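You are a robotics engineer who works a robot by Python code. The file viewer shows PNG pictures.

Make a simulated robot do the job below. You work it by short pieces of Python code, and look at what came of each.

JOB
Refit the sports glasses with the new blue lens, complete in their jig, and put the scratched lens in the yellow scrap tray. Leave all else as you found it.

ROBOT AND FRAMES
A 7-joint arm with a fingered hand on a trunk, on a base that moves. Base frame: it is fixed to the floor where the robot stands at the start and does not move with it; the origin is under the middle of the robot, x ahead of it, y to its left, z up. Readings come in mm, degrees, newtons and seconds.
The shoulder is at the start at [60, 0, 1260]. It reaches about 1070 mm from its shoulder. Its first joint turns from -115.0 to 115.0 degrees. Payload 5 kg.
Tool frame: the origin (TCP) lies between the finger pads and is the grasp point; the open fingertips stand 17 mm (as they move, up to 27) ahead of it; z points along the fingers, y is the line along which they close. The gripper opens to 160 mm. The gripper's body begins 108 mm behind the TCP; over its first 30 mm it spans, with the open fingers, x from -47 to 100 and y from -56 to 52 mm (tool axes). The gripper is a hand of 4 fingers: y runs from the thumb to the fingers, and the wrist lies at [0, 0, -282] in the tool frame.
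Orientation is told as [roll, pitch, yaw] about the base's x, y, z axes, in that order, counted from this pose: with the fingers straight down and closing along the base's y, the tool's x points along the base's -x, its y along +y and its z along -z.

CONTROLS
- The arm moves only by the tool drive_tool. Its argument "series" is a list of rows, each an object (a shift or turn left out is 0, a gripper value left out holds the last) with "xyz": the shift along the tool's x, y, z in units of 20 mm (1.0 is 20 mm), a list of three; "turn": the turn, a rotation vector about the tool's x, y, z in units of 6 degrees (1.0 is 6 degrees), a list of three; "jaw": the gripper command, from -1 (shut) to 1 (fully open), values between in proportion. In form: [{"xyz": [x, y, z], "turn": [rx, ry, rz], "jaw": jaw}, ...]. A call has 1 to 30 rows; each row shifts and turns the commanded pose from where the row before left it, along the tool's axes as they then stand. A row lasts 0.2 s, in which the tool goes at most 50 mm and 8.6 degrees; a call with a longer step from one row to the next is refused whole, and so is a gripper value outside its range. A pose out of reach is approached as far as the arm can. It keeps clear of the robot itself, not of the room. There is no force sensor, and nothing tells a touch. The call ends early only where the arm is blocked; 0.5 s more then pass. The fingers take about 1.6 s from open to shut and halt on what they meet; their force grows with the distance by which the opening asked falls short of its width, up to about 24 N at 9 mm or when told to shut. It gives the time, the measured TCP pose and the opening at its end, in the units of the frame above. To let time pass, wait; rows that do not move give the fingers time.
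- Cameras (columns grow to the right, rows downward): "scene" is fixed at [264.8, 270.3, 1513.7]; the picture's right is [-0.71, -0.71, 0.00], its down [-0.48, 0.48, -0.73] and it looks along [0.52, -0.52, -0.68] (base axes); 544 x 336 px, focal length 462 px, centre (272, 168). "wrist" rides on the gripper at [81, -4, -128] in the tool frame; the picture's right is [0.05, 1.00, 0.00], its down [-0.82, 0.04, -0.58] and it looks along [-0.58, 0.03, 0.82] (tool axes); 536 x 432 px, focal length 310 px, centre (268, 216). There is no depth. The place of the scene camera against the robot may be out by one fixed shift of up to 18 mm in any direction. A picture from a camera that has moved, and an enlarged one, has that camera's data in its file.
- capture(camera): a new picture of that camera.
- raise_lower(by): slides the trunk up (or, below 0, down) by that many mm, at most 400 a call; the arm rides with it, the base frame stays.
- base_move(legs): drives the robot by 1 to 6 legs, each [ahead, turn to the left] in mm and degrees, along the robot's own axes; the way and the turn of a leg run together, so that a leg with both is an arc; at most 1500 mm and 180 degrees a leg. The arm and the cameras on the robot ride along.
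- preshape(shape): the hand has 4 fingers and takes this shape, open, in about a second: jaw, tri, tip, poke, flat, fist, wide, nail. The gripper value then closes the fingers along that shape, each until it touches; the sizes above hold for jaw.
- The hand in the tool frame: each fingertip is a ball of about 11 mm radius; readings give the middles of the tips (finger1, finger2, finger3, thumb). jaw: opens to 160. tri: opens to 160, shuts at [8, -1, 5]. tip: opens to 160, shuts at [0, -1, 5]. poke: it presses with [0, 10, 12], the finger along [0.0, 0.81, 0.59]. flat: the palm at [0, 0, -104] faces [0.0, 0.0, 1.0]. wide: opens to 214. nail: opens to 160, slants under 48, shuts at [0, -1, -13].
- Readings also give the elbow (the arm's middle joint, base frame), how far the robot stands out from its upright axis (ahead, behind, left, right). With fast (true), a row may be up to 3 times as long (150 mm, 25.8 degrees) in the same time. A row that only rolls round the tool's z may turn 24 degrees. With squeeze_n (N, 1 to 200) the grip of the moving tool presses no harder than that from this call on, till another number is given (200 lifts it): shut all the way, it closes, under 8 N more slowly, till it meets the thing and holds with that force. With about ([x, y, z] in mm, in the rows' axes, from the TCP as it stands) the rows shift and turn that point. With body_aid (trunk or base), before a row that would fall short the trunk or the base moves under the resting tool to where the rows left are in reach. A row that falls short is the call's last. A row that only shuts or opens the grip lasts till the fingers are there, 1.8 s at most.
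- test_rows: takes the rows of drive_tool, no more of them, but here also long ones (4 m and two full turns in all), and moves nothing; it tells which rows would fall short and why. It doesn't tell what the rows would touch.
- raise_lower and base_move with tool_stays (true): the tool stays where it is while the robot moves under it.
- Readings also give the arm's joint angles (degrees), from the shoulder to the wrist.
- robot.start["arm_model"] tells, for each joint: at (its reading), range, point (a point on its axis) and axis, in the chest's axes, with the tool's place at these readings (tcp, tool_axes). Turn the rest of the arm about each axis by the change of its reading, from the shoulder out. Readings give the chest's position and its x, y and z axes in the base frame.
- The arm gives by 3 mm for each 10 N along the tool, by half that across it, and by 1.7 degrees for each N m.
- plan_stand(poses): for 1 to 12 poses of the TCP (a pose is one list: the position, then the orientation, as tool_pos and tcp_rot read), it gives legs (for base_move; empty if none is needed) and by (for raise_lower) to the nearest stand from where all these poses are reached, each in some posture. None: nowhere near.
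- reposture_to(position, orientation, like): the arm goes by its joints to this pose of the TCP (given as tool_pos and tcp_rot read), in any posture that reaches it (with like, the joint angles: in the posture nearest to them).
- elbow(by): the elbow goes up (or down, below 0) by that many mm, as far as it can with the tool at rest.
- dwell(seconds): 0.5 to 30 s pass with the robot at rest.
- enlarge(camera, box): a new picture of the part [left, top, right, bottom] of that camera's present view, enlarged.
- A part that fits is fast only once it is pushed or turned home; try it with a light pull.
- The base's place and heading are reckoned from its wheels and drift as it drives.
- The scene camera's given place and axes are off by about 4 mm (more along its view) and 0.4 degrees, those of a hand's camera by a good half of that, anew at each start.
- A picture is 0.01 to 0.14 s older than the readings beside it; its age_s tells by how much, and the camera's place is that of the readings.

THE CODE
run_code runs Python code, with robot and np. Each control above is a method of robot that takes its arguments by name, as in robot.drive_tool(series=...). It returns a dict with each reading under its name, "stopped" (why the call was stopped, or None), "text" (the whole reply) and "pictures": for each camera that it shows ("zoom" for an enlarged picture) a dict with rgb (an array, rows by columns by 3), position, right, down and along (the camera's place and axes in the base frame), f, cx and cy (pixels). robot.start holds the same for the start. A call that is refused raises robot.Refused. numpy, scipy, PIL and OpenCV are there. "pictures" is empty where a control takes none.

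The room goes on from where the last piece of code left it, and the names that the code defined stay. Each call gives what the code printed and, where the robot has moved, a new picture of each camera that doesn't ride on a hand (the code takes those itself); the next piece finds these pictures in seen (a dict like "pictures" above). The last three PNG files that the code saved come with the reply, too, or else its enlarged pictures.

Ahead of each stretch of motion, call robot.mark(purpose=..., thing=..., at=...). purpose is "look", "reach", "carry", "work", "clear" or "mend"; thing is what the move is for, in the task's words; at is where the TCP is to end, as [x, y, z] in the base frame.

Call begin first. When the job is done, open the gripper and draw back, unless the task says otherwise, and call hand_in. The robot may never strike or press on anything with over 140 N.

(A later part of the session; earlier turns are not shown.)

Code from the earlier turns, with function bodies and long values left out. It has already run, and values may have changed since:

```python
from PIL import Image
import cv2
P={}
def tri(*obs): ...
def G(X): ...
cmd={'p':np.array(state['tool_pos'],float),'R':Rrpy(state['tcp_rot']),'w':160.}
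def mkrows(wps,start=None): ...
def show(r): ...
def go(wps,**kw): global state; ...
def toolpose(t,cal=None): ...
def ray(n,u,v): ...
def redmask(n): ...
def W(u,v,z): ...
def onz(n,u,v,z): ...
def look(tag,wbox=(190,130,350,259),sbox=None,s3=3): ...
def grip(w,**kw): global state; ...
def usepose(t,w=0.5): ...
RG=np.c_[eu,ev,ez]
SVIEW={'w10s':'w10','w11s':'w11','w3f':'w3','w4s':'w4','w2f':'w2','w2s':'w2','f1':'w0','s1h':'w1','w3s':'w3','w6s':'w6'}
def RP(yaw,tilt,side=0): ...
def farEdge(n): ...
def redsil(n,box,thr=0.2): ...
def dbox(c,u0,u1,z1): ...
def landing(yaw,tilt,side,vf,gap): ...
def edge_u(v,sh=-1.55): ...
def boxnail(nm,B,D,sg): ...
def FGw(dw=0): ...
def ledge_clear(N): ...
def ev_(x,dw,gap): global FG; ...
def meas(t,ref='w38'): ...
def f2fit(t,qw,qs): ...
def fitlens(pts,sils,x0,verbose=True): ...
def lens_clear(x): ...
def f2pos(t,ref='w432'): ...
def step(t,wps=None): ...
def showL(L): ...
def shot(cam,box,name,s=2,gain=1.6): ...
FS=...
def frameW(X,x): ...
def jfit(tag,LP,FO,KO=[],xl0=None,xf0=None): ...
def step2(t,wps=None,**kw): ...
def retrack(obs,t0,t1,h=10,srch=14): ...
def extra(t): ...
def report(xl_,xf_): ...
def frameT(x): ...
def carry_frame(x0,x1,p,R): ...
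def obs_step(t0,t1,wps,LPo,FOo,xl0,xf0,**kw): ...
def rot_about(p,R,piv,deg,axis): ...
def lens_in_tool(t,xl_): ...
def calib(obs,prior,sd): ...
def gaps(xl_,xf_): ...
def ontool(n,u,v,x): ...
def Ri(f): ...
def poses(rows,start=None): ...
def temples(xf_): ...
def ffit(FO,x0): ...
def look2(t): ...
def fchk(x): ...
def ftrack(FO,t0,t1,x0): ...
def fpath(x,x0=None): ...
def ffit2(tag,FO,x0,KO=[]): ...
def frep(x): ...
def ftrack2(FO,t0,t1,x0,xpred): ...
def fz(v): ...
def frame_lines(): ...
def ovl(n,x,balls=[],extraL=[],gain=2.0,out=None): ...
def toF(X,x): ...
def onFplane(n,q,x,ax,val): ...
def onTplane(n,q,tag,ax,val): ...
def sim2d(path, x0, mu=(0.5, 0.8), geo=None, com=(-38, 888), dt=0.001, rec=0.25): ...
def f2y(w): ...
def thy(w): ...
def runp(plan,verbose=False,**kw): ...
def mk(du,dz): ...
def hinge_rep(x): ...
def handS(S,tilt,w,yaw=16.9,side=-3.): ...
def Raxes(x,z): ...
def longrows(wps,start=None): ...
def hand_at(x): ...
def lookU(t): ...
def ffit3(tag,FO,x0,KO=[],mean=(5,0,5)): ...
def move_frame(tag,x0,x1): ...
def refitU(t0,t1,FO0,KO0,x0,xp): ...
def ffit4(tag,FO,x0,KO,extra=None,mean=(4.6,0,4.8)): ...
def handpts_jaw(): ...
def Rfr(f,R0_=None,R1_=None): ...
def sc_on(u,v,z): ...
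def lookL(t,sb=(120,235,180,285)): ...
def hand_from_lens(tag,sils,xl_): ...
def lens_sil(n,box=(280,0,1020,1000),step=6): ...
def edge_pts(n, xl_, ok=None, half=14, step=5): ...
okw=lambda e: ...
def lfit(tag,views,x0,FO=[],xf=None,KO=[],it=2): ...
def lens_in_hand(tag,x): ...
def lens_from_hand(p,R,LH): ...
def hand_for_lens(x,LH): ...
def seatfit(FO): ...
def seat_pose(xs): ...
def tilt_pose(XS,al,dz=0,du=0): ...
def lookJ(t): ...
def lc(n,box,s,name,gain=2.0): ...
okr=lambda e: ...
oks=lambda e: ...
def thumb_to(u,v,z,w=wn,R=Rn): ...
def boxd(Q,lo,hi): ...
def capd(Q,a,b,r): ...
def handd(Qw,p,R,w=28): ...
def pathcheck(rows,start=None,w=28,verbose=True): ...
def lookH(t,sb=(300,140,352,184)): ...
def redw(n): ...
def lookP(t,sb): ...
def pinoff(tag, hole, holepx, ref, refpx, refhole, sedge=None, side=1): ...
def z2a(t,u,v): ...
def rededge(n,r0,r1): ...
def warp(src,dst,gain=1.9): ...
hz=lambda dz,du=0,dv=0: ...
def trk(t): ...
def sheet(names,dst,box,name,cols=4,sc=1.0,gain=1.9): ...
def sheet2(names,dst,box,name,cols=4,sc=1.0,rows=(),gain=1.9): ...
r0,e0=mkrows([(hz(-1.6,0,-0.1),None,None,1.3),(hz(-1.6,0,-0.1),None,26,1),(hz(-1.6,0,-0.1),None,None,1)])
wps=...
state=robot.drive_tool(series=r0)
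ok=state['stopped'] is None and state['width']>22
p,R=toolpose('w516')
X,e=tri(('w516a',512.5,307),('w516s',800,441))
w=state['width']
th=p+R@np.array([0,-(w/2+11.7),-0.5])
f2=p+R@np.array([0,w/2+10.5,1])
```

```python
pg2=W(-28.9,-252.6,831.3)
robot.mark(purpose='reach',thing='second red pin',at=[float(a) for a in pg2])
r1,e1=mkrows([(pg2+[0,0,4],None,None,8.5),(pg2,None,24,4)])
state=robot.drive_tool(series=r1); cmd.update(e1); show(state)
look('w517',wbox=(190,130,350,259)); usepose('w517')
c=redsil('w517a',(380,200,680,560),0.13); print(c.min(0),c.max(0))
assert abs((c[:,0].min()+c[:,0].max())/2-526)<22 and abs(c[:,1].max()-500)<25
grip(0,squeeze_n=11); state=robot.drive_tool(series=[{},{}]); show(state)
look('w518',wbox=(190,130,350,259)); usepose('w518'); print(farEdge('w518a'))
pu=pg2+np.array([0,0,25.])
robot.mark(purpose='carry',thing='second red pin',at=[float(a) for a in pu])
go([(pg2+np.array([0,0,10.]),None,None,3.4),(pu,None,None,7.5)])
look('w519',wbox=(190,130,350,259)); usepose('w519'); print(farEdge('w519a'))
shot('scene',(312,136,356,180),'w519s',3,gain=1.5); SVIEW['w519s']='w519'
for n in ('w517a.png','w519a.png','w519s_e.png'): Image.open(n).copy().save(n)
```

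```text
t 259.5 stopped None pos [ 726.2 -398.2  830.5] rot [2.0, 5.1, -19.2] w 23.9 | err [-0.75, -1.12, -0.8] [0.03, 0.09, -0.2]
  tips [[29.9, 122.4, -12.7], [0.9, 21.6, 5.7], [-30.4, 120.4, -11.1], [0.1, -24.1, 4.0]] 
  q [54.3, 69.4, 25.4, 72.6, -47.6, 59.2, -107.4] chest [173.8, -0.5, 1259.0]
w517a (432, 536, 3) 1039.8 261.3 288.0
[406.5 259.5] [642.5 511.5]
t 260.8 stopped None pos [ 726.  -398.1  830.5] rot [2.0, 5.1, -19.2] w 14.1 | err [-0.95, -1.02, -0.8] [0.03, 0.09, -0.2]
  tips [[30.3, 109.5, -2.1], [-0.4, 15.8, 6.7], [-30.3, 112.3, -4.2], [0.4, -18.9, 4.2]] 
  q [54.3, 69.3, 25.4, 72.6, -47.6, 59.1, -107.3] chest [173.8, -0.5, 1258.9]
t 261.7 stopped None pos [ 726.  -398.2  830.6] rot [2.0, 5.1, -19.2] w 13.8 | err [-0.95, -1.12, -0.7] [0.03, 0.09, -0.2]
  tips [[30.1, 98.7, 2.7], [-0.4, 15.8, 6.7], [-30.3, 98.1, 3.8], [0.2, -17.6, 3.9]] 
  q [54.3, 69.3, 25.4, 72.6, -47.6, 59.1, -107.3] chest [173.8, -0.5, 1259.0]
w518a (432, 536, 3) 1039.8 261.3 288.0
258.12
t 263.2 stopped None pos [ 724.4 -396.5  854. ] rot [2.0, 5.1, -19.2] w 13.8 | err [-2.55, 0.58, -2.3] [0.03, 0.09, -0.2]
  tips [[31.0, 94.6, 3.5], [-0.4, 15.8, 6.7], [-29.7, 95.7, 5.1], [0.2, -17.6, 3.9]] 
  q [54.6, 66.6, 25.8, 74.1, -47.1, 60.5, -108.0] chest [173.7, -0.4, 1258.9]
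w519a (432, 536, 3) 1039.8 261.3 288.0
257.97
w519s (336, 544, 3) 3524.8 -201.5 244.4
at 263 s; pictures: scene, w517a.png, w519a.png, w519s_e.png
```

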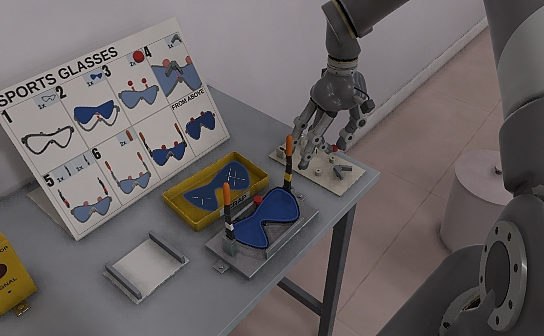

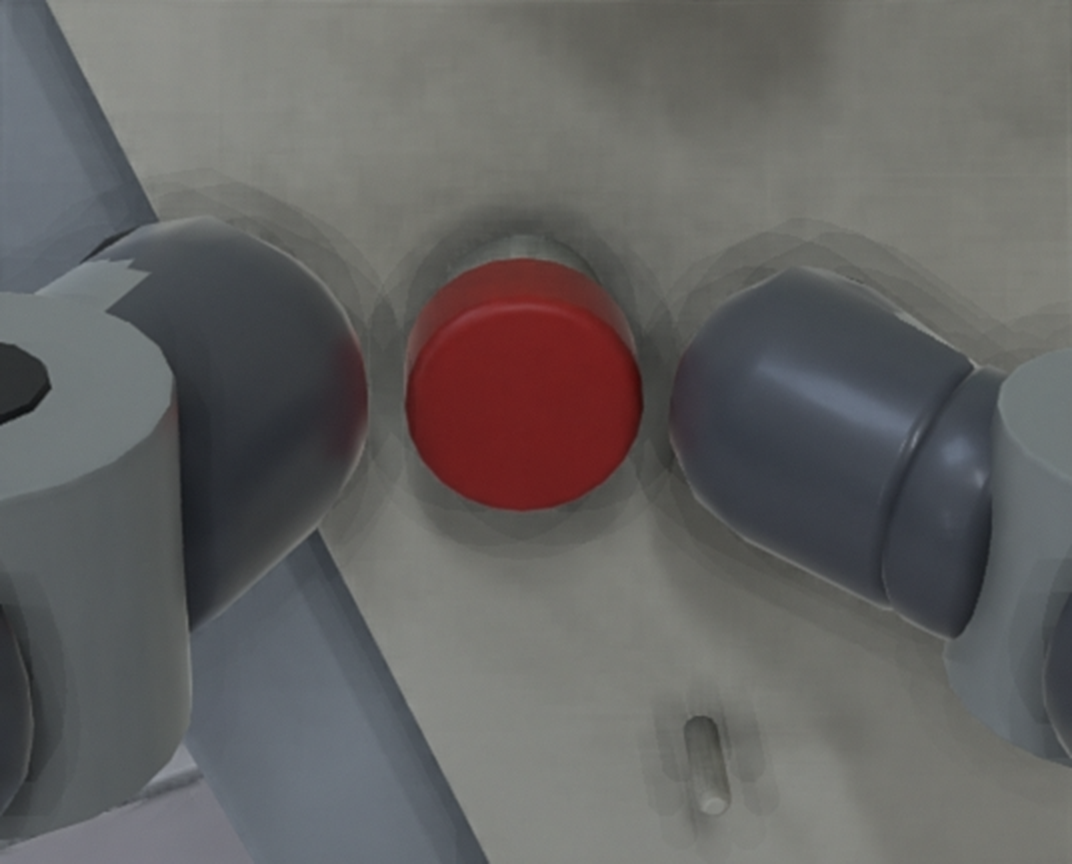

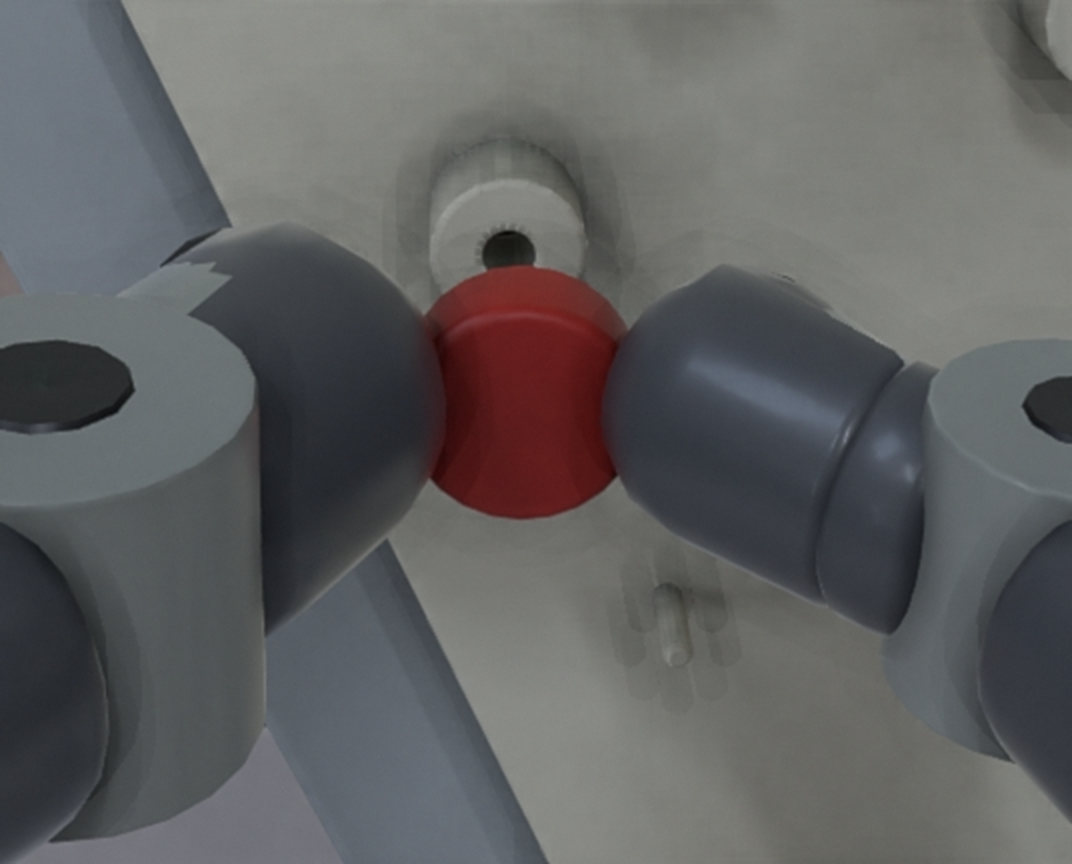

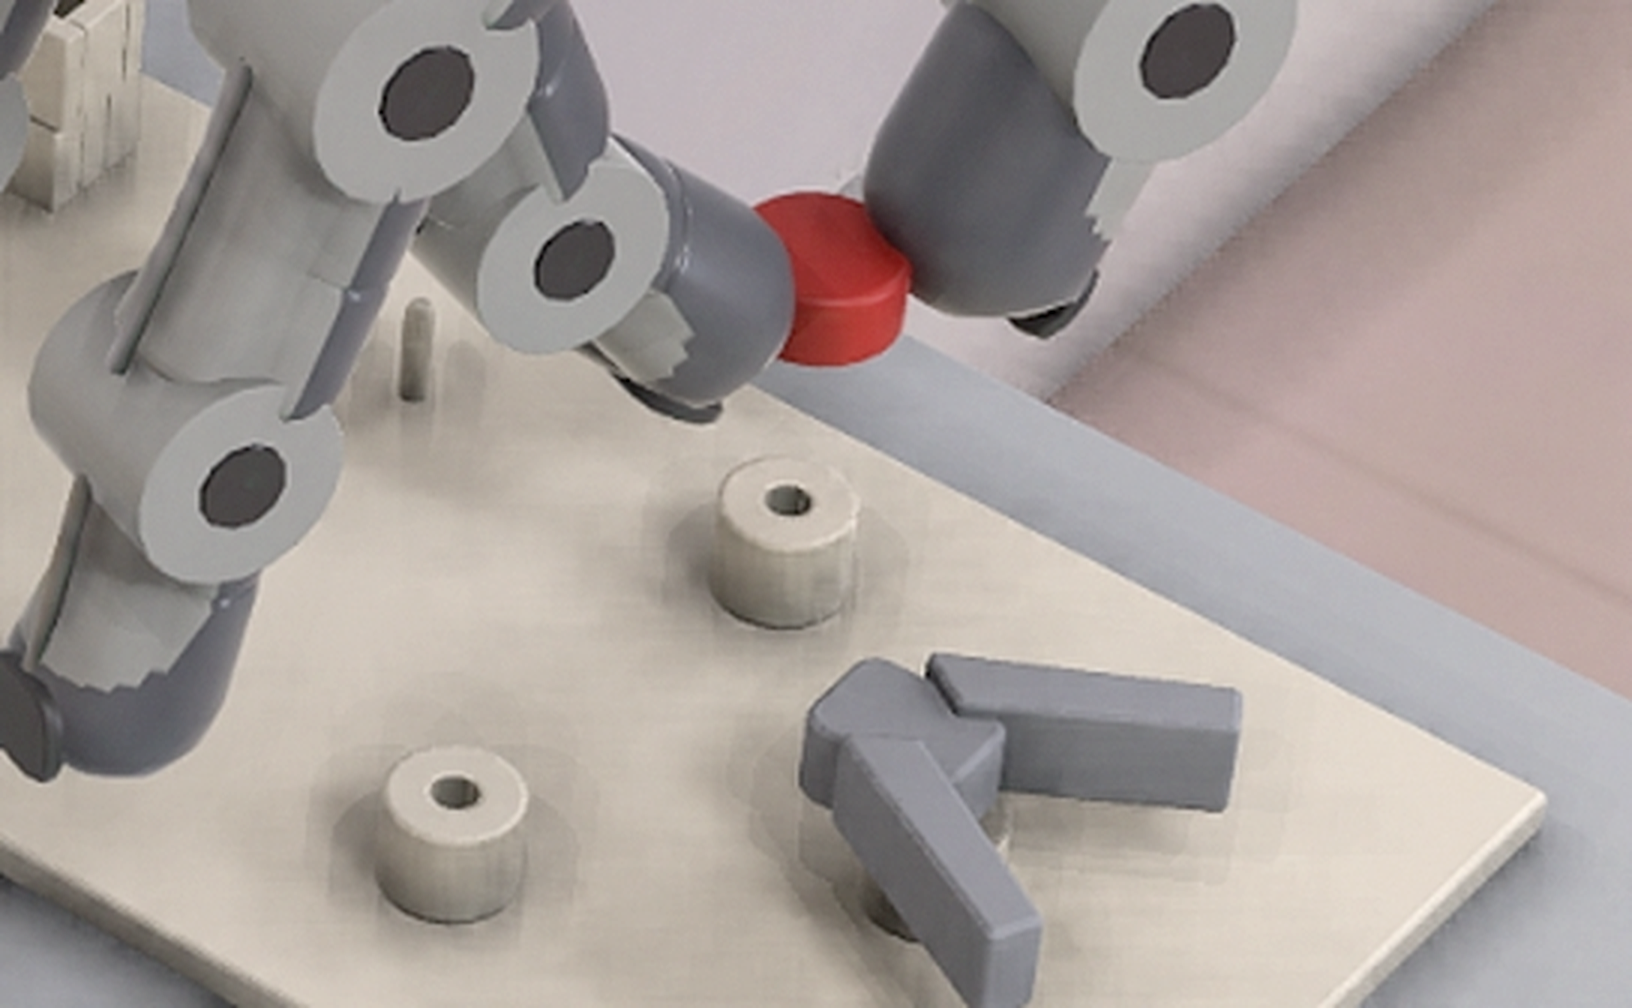

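```python
xs=seatfit([('pl','w516j',379,551),('nb','w516j',723,592),('pl','w516p',253,930)])
HL=G(frameW(FS['pl'],xs)); HN=G(frameW(FS['nb'],xs)); print(HL,HN)
sockB=np.array([-29.5,-253.0,821.5]); dB=G(pg2)-sockB; print(dB)
RPd=RP(58,2,5); homeL=np.array([HL[0]+0.5,HL[1]+0.4,837.7+dB[2]+0.5]); print(homeL)
hl=lambda dz,du=0,dv=0: W(*(homeL+[du,dv,dz]))
wps=[(W(-28,-252,900),None,None,25),(W(-22,-240,985),None,None,45),(W(-10,-200,1032),RP(64,2,5),None,45),(W(2,-90,1042),RP(61,2,5),None,45),(W(5,-5,1036),RPd,None,45),(W(5,24,1005),None,None,45),(W(3,27,930),None,None,42),(hl(48,0.5,-0.5),None,None,25),(hl(25),None,None,12)]
rows,end=mkrows(wps); pathcheck(rows,w=14); print(robot.test_rows(series=rows)['text'][:40])
print({k:round(v-6.5,1) for k,v in handd(temples(xs),hl(0),RPd,14).items()})
```

```text
seat [-0.04  0.62  0.11] [ 1.  -1.3  0.2  0.  -0.6  0.6]
[ -0.69  30.78 837.8 ] [-44.16   0.71 834.12]
[0.6 0.4 9.8]
[ -0.19  31.18 848.  ]
18 rows; clearance to temples {'body': (9.2, 17), 'wrist': (38.7, 17), 'cam': (21.8, 17), 'thumb': (29.5, 13), 'f2': (37.8, 17), 'spare': (16.2, 17)}
every row is in reach
fingertips at the 
{'body': 9.1, 'wrist': 28.2, 'cam': 16.2, 'thumb': 33.0, 'f2': 37.8, 'spare': 16.2}
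at 263 s; pictures: scene
```

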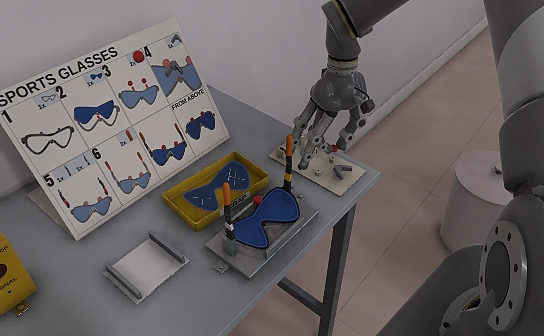

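```python
robot.mark(purpose='carry',thing='second red pin',at=[float(a) for a in hl(0)])
go(wps)
lookP('w520',(222,196,266,240))
```

```text
t 267.3 stopped None pos [ 729.7 -111.2  871.1] rot [1.8, 5.3, -27.0] w 13.0 | err [-1.12, 0.68, -1.9] [-0.04, 0.36, 0.02]
  tips [[31.0, 94.6, 3.5], [-0.4, 15.8, 6.7], [-29.7, 95.7, 5.1], [0.2, -17.6, 3.9]] 
  q [36.0, 53.1, 26.9, 104.1, -43.7, 41.8, -63.1] chest [173.4, -1.5, 1259.6]
w520a (432, 536, 3) 1039.8 261.3 288.0
w520s (336, 544, 3) 3524.8 485.8 -213.8
w520z (432, 536, 3) 1788.5 256.5 437.8
farEdge 258.9
at 267 s; pictures: scene, w520a.png, w520z_e.png, w520s_e.png
```

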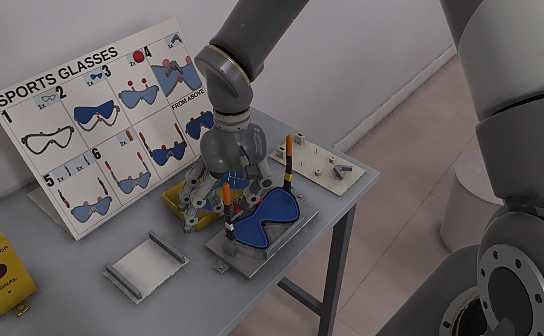

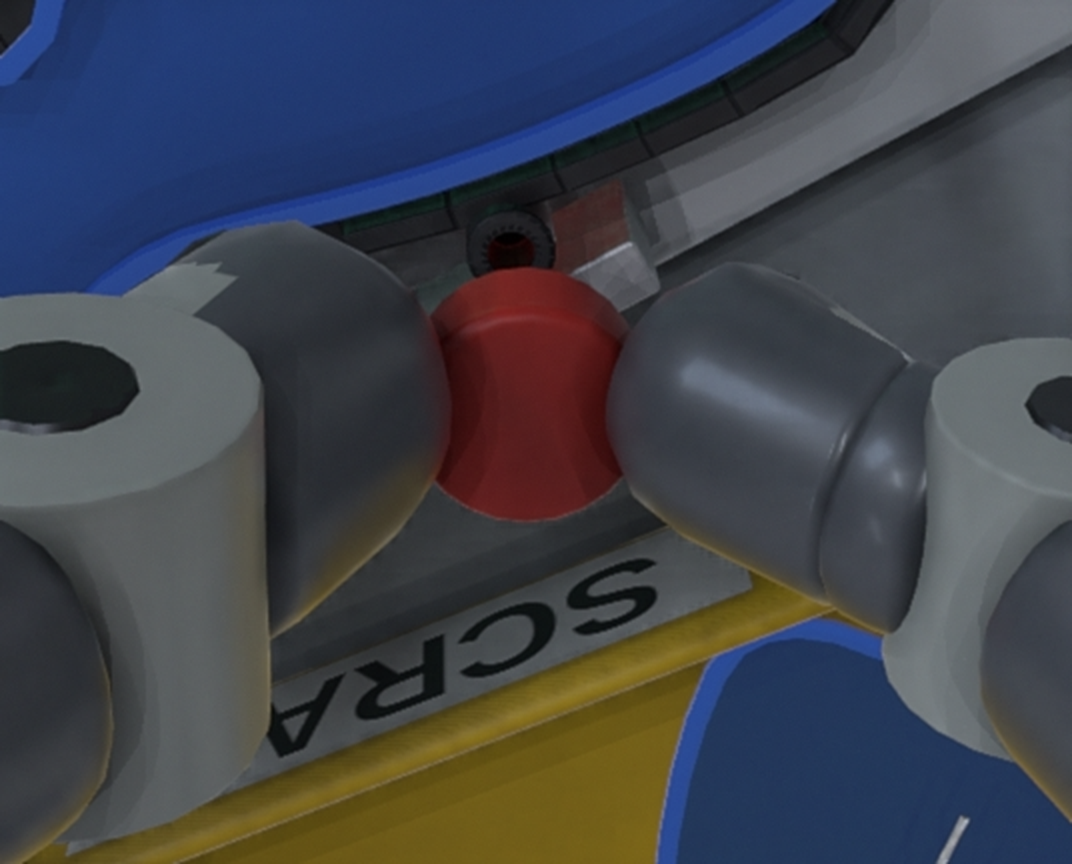

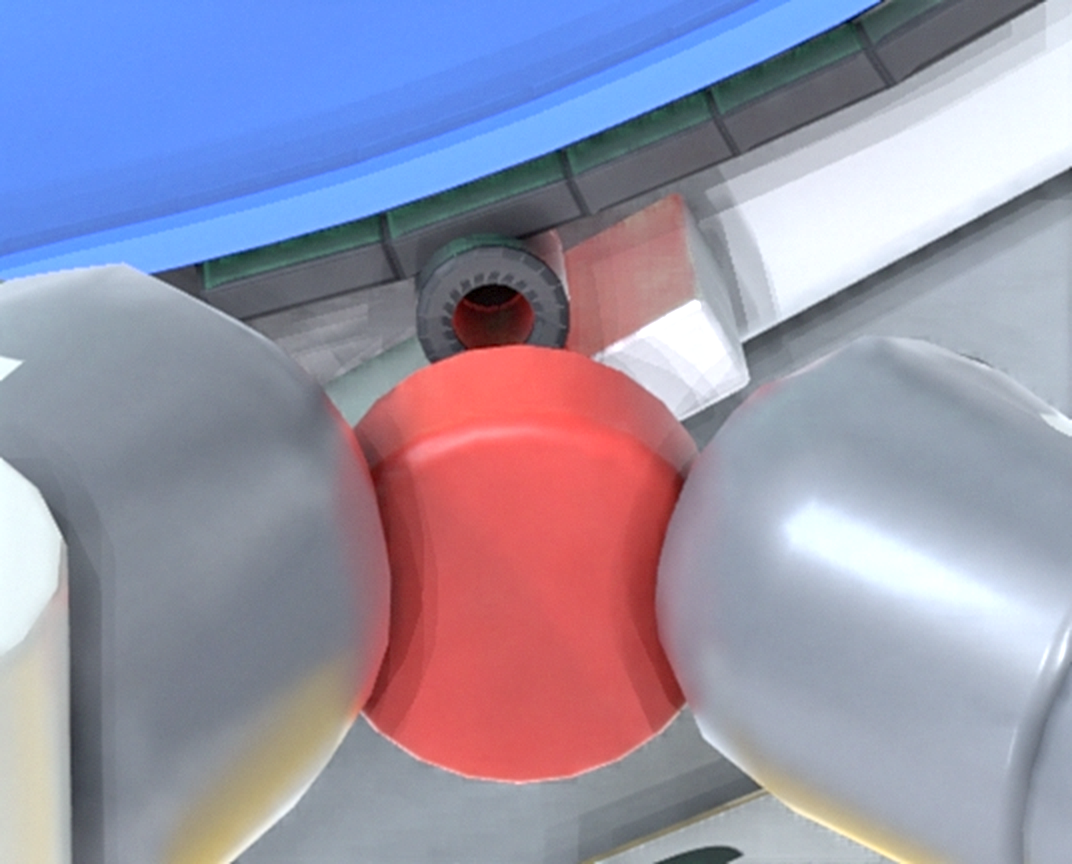

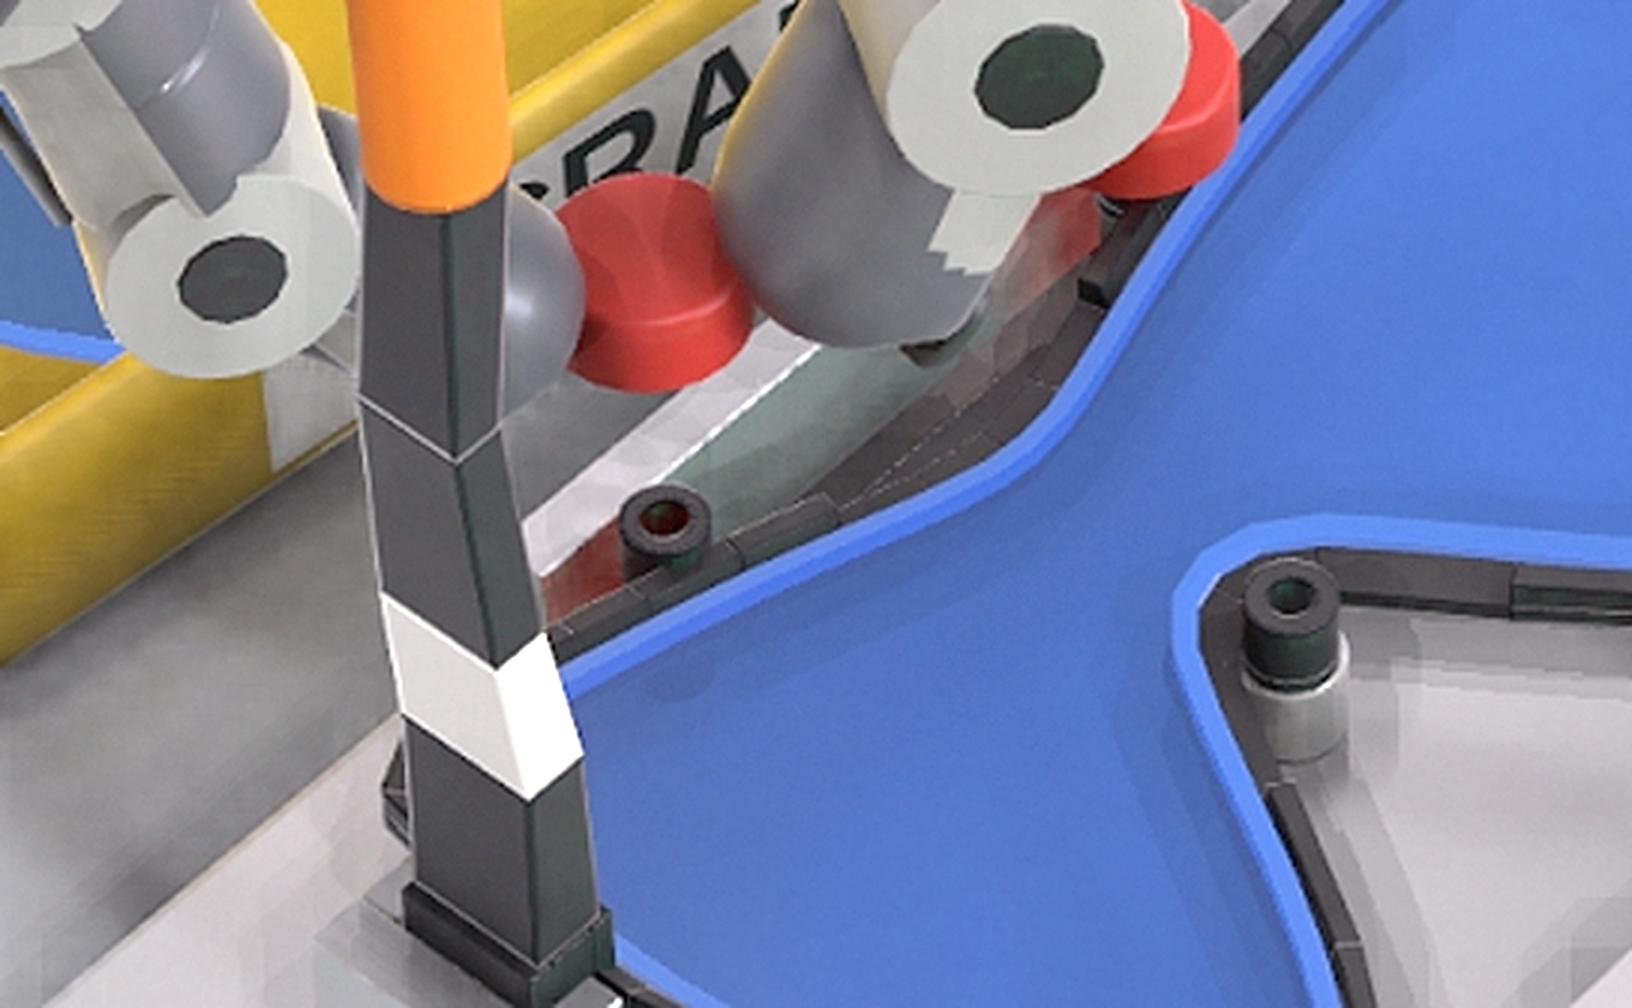

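```python
def pinoff2(tag,hole,holepx,ref,refpx,refhole,spin,shole):
    p,R=toolpose(tag); pr_,Rr=toolpose(ref)
    axis_t=Rr.T@(onz(ref+'a',*refpx,refhole[2])-pr_); ez_t=Rr.T@np.array([0,0,1.])
    Hs=onz(tag+'s',*shole,hole[2])
    # height of the head's middle over the hole in the reference
    for dz in (-2,-1,0,1,2):
        Hh=onz(tag+'a',*holepx,hole[2]-dz)+[0,0,dz]
        A=p+R@axis_t+[0,0,dz]; a=R@ez_t; A=A+a*(hole[2]-A[2])/a[2]; d=A-Hh
        zc=G(p)[2]+dz-(G(pr_)[2]-zc_ref); ds=onz(tag+'s',*spin,zc)-Hs
        print(dz,'wrist',np.round(RG.T@d,2)[:2],'scene',np.round(RG.T@ds,2)[:2],'head middle z',round(zc,1))
    print('hand',G(p))
# head middle in the reference: on the vertical over the socket
o,d=ray('w519s',818,278); S0=onz('w519s',789,500,821.5); t_=((S0-o)[:2]@d[:2])/(d[:2]@d[:2]); zc_ref=(o+t_*d)[2]; print('ref head middle',zc_ref,G(o+t_*d),G(S0),G(toolpose('w519')[0]))
hp=z2a('w520',494,316); print(hp)
pinoff2('w520',HL,hp,'w519',(514.5,254),sockB,(652,282.5),(665,520))
```

```text
ref head middle 850.1943379640153 [ -29.45 -253.43  850.19] [ -29.36 -253.38  821.5 ] [ -30.15 -252.2   855.15]
[511.55 250.66]
-2 wrist [ 0.91 -0.16] scene [ 1.23 -1.5 ] head middle z 865.1
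-1 wrist [0.55 0.  ] scene [ 0.56 -0.86] head middle z 866.1
0 wrist [0.19 0.17] scene [-0.11 -0.22] head middle z 867.1
1 wrist [-0.17  0.33] scene [-0.78  0.42] head middle z 868.1
2 wrist [-0.54  0.49] scene [-1.44  1.06] head middle z 869.1
hand [ -0.72  31.56 872.05]
at 267 s; pictures: none, as the robot has not moved
```

```python
homeL=homeL+np.array([0,-0.15,0])
go([(hl(14),None,None,5.5),(hl(9),None,None,2.5)])
lookP('w521',(222,196,266,240))
```

```text
t 268.6 stopped None pos [ 728.4 -111.4  854.7] rot [1.8, 5.3, -27.0] w 12.8 | err [-2.43, 0.63, -2.3] [-0.04, 0.36, 0.02]
  tips [[31.0, 94.6, 3.5], [-0.4, 17.2, 5.5], [-29.7, 95.7, 5.1], [0.2, -17.6, 3.9]] 
  q [35.2, 54.9, 26.0, 103.3, -44.1, 40.4, -62.2] chest [173.3, -1.5, 1259.6]
w521a (432, 536, 3) 1039.8 261.3 288.0
w521s (336, 544, 3) 3524.8 485.8 -213.8
w521z (432, 536, 3) 1788.5 256.5 437.8
farEdge 258.53
at 269 s; pictures: scene, w521a.png, w521z_e.png, w521s_e.png
```

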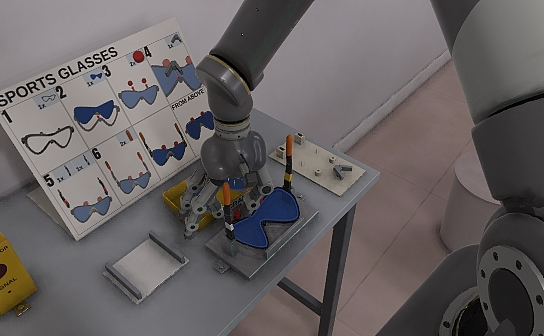

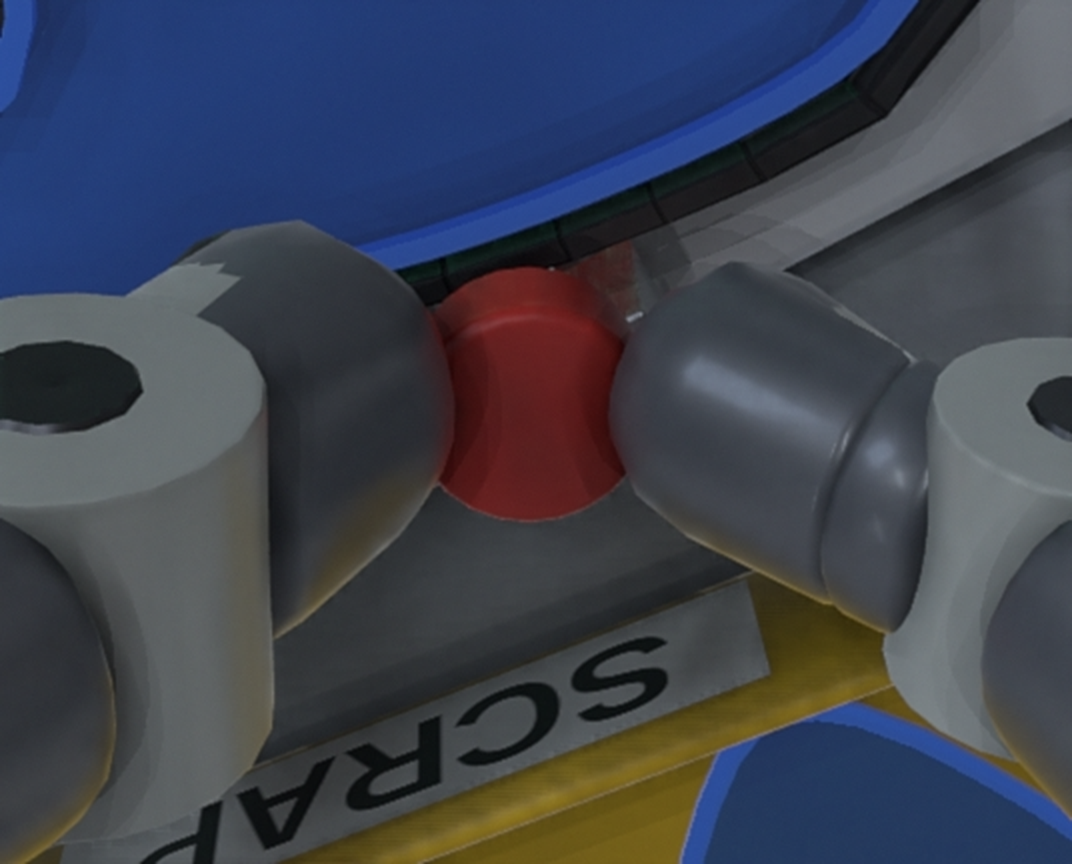

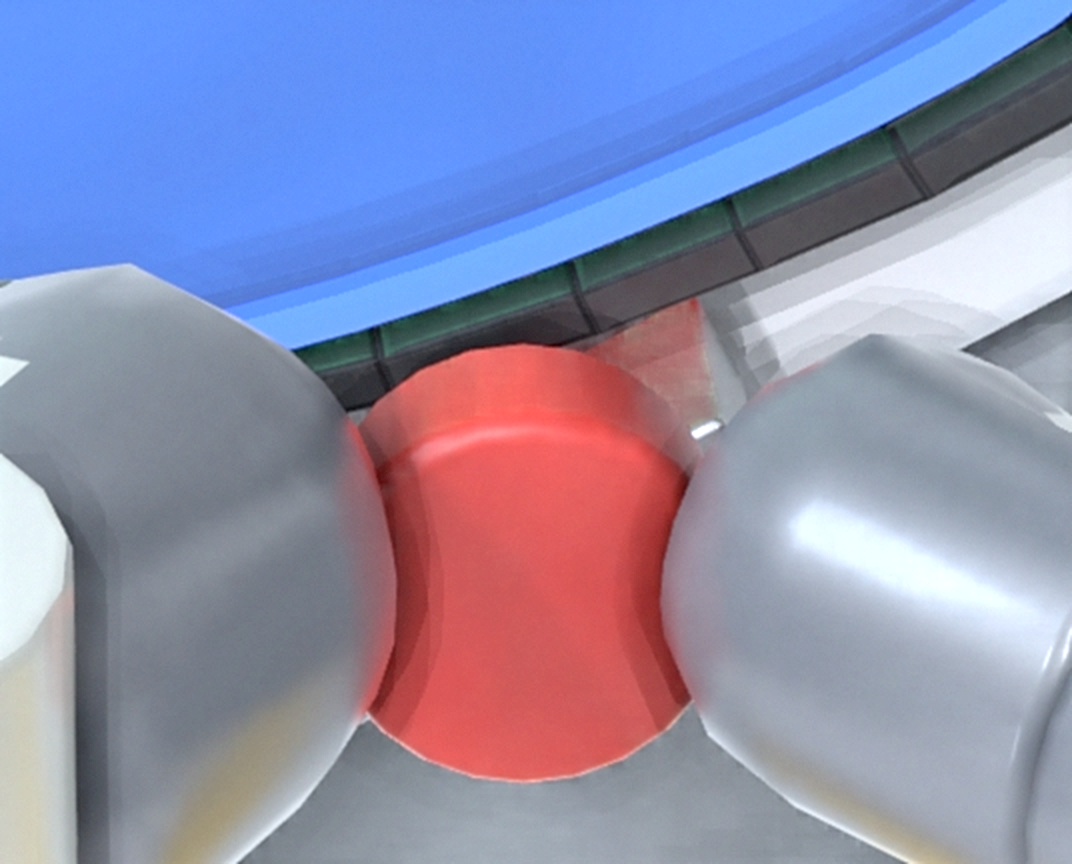

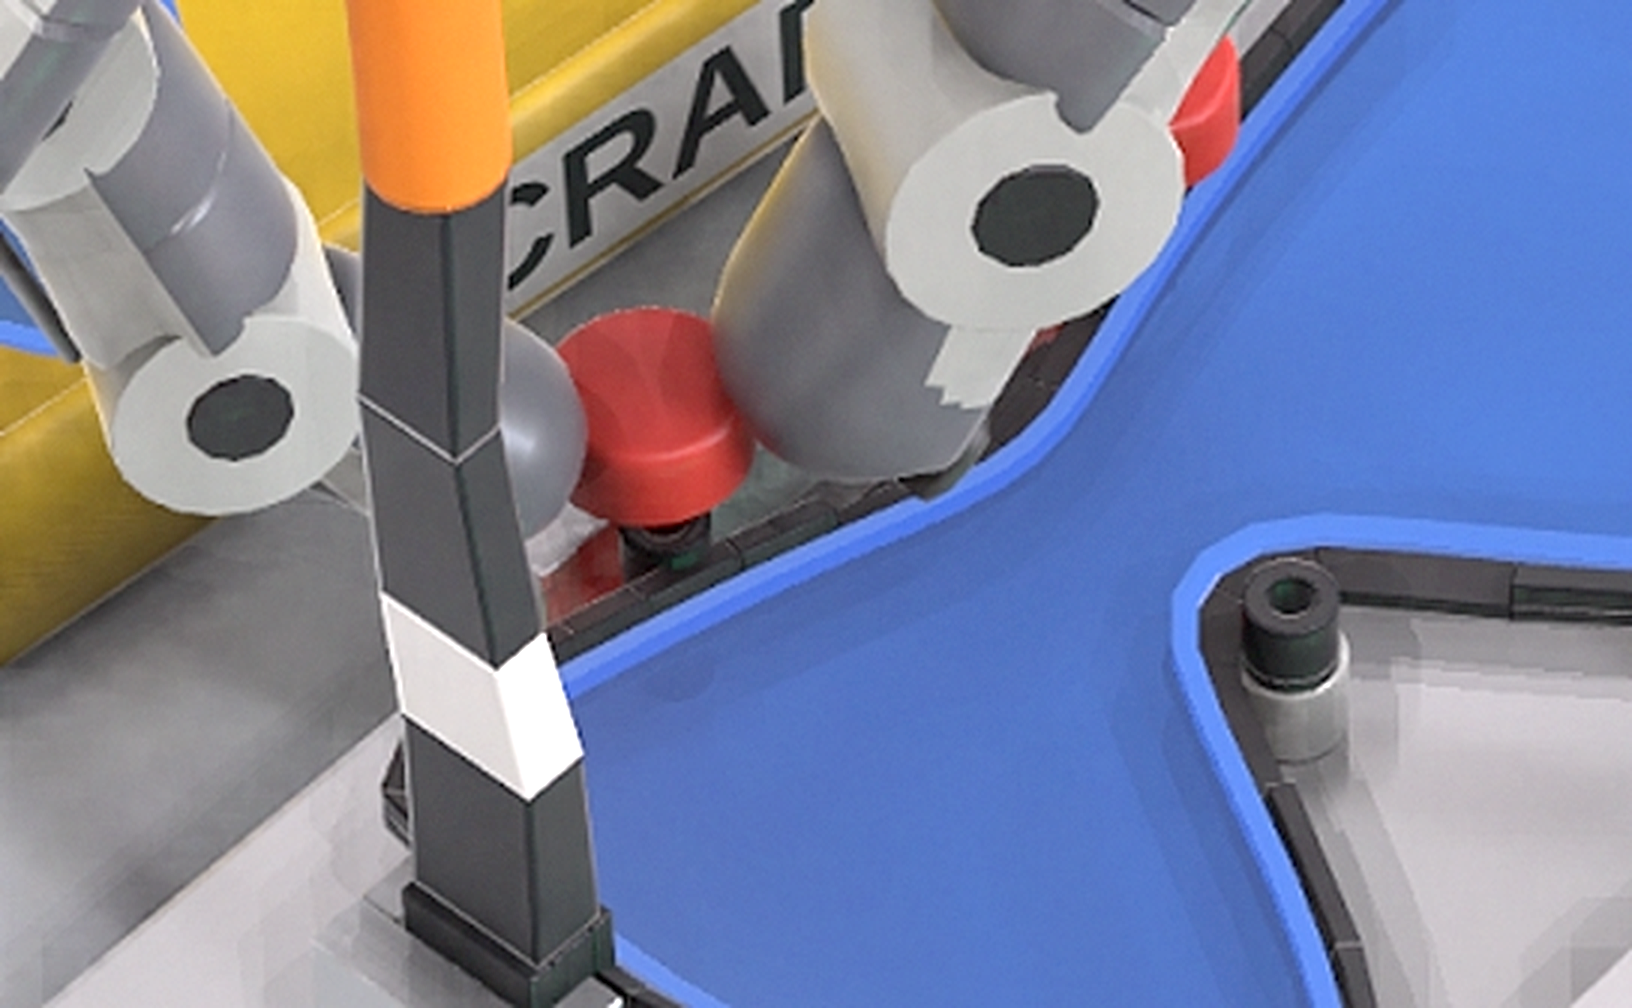

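```python
Hs=onz('w521s',665,520,HL[2]); ds=onz('w521s',654.5,416.5,851.3)-Hs; d=(RG.T@ds)[:2]; print('offset',d)
assert np.linalg.norm(d)<0.9
homeL[:2]-=d*0.7
robot.mark(purpose='work',thing='second red pin',at=[float(a) for a in hl(0)])
go([(hl(1.2),None,None,2.0)])
def trkL(t,ref='w521s'):
    lookP(t,(222,196,266,240))
    g=lambda n: cv2.cvtColor(P[n]['rgb'],cv2.COLOR_RGB2GRAY).astype(np.float32)
    a=g(ref); b=g(t+'s'); out={}
    for k,(x0,y0,x1,y1) in {'nb':(1230,550,1350,640),'band':(385,620,590,810),'sleeve':(360,130,510,240),'hinge':(400,870,620,975),'notch':(1170,500,1300,620)}.items():
        x0,y0,x1,y1=[int(v/3) for v in (x0,y0,x1,y1)]
        tp=a[y0:y1,x0:x1]; r=cv2.matchTemplate(b[max(y0-14,0):y1+10,max(x0-10,0):x1+10],tp,cv2.TM_CCOEFF_NORMED); j,i=np.unravel_index(r.argmax(),r.shape)
        M=np.eye(2,3,dtype=np.float32); M[0,2]=max(x0-10,0)+i; M[1,2]=max(y0-14,0)+j
        try: _,M=cv2.findTransformECC(tp,b,M,cv2.MOTION_TRANSLATION,(3,50,1e-5),None,1)
        except Exception as e: pass
        out[k]=(round(float(M[0,2]-x0)*3,1),round(float(M[1,2]-y0)*3,1))
    m=redmask(t+'s'); col=m[90:215,215:222].mean(1); i=np.where(col>0.17)[0]; j=i.min(); top=(90+j-(col[j]-0.17)/(col[j]-col[j-1])+0.5)*3
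    print(t,out,'pin top row',round(top,1))
trkL('w522')
A_=warp('j3','w522s'); m=(A_[...,0].astype(float)-A_[...,1])[:,645:666].mean(1); print('original top row',np.where(m[300:]>70)[0].min()+300)
```

```text
offset [-0.11  0.52]
t 269.7 stopped None pos [ 729.7 -112.   848.3] rot [1.8, 5.3, -27.0] w 12.7 | err [-1.24, 0.39, -0.9] [-0.04, 0.36, 0.02]
  tips [[31.0, 94.6, 3.5], [-0.4, 17.2, 5.5], [-29.7, 95.7, 5.1], [0.2, -17.6, 3.9]] 
  q [34.9, 55.8, 25.5, 102.9, -44.3, 39.7, -61.9] chest [173.3, -1.5, 1259.6]
w522a (432, 536, 3) 1039.8 261.3 288.0
w522s (336, 544, 3) 3524.8 485.8 -213.8
w522z (432, 536, 3) 1788.5 256.5 437.8
farEdge 258.48
w522 {'nb': (-3.8, -3.5), 'band': (-2.5, -2.0), 'sleeve': (-2.6, -2.2), 'hinge': (-2.5, -1.9), 'notch': (-3.8, -3.4)} pin top row 368.9
original top row 376
at 270 s; pictures: scene, w522a.png, w522z_e.png, w522s_e.png
```

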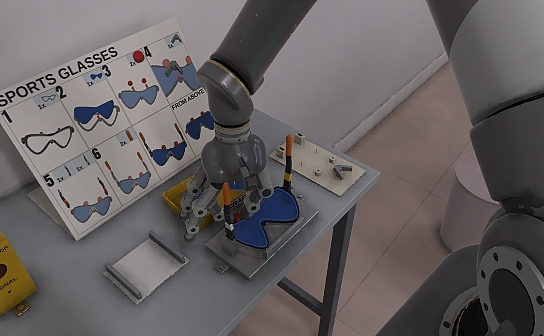

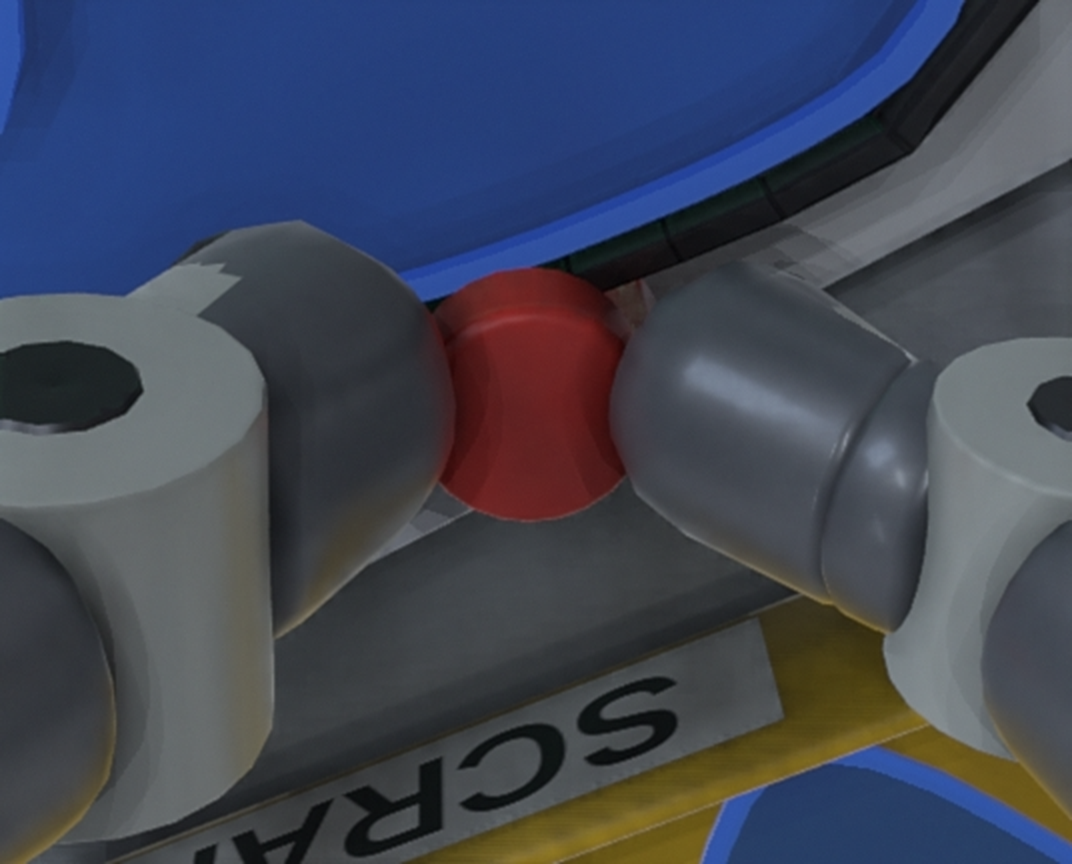

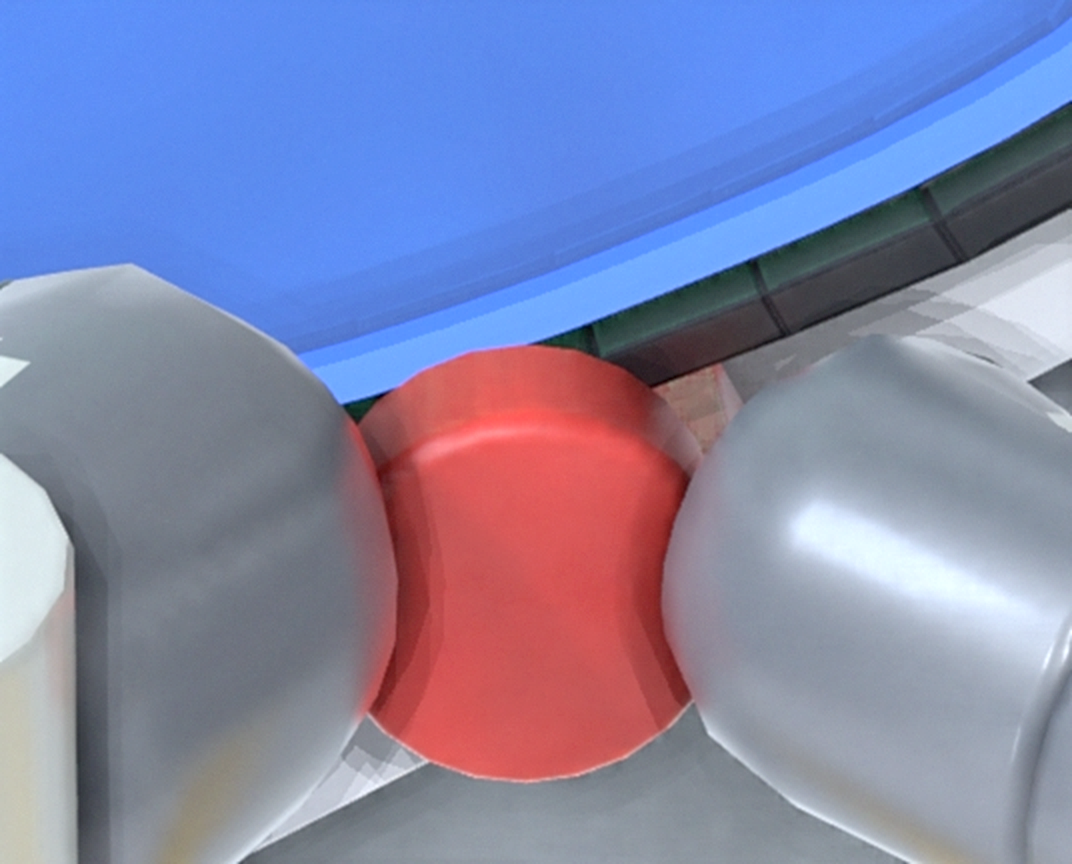

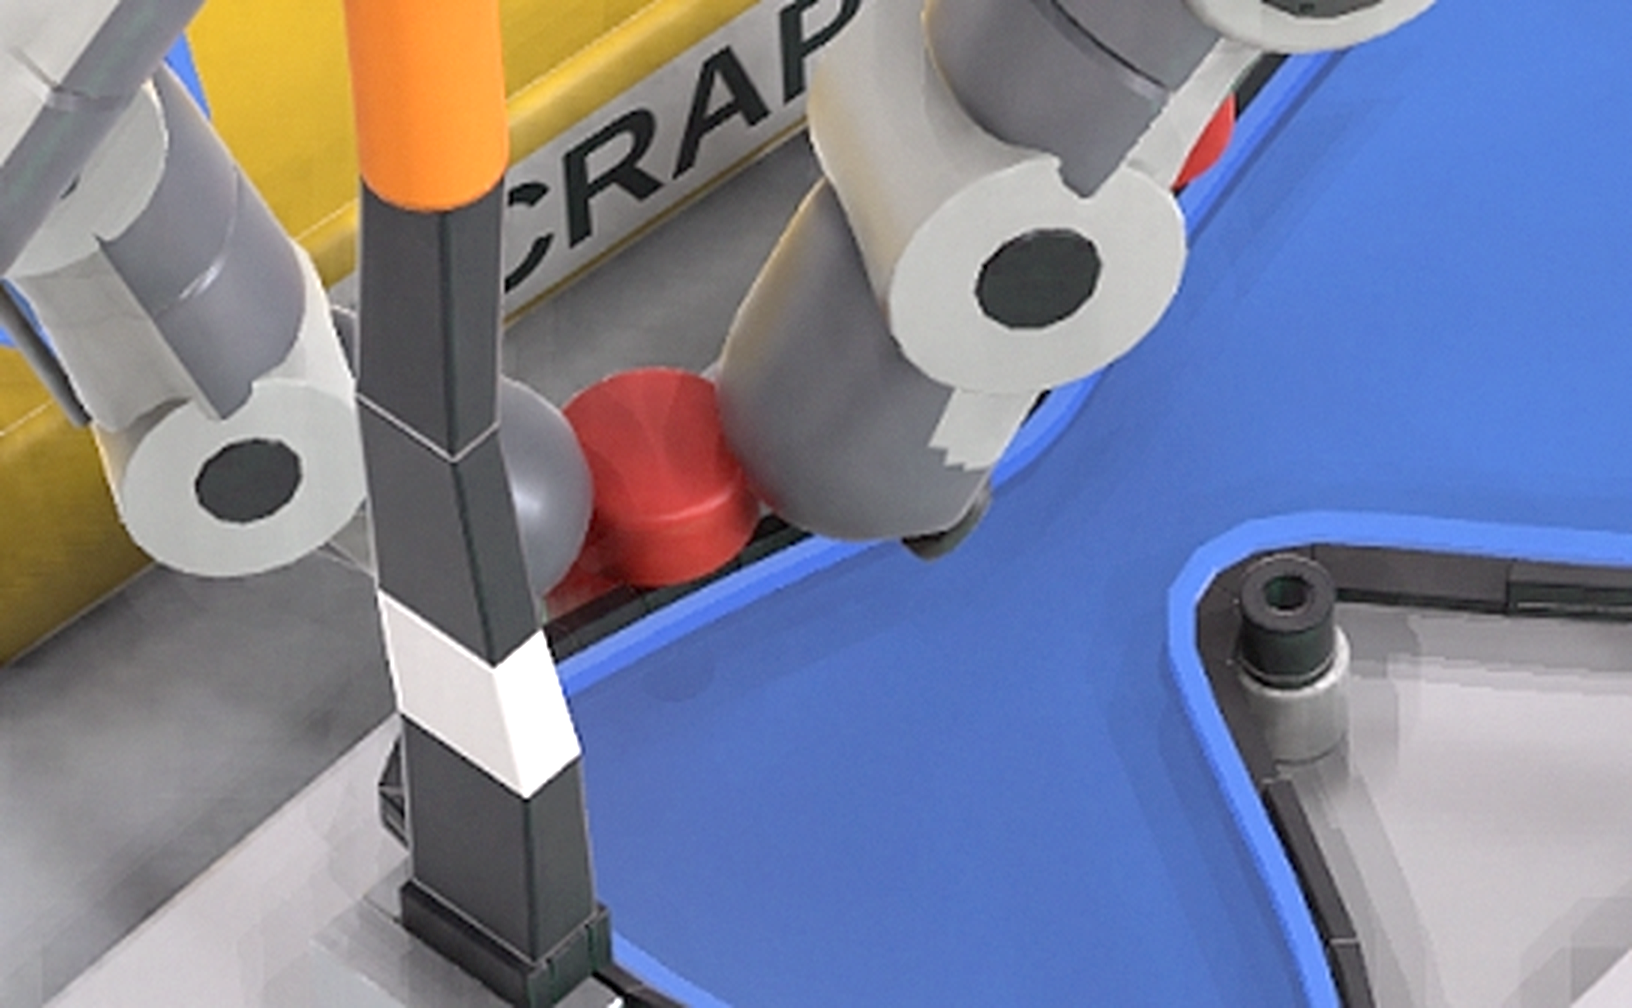

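```python
pe=hl(-9.6,-0.3,-0.1)
go([(pe,None,None,1.55),(pe,None,None,1),(pe,None,None,1),(pe,None,None,1)],squeeze_n=22)
trkL('w523'); Image.open('w523s_e.png').save('k_press.png')
go([(hl(-0.3,-0.2,0),None,None,2.35),(hl(1.7,-0.2,0),None,None,1.0)],squeeze_n=12)
trkL('w524')
for n in ('w524z_e.png','k_press.png','w524s_e.png'): Image.open(n).copy().save(n)
```

```text
t 271.8 stopped None pos [ 728.9 -112.6  845.3] rot [1.5, 5.0, -27.1] w 13.1 | err [-1.75, -0.08, 6.9] [-0.44, 0.23, -0.06]
  tips [[31.0, 94.6, 3.5], [-0.3, 16.2, 6.2], [-29.6, 94.7, 4.0], [0.5, -17.0, 2.8]] 
  q [34.4, 56.1, 25.0, 102.7, -44.6, 39.2, -61.3] chest [171.2, 0.5, 1261.0]
w523a (432, 536, 3) 1039.8 261.3 288.0
w523s (336, 544, 3) 3524.8 485.8 -213.8
w523z (432, 536, 3) 1788.5 256.5 437.8
farEdge 262.95
w523 {'nb': (-6.3, -4.5), 'band': (-7.7, -4.8), 'sleeve': (-9.0, -5.3), 'hinge': (-7.1, -4.7), 'notch': (-7.2, -4.2)} pin top row 378.3
t 273.4 stopped None pos [ 729.2 -112.4  847.7] rot [1.7, 5.4, -27.0] w 12.8 | err [-1.54, 0.01, -2.0] [-0.08, 0.49, 0.03]
  tips [[31.0, 94.6, 3.5], [-0.3, 16.2, 6.2], [-29.6, 94.7, 4.0], [-0.3, -18.1, 4.1]] 
  q [34.9, 55.7, 25.5, 103.0, -44.2, 39.6, -61.9] chest [174.7, -0.6, 1261.5]
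w524a (432, 536, 3) 1039.8 261.3 288.0
w524s (336, 544, 3) 3524.8 485.8 -213.8
w524z (432, 536, 3) 1788.5 256.5 437.8
farEdge 260.19
w524 {'nb': (-8.1, -11.9), 'band': (8.0, -4.8), 'sleeve': (22.2, 3.1), 'hinge': (0.2, -9.1), 'notch': (-8.3, -12.4)} pin top row 362.8
at 273 s; pictures: scene, w524z_e.png, k_press.png, w524s_e.png
```

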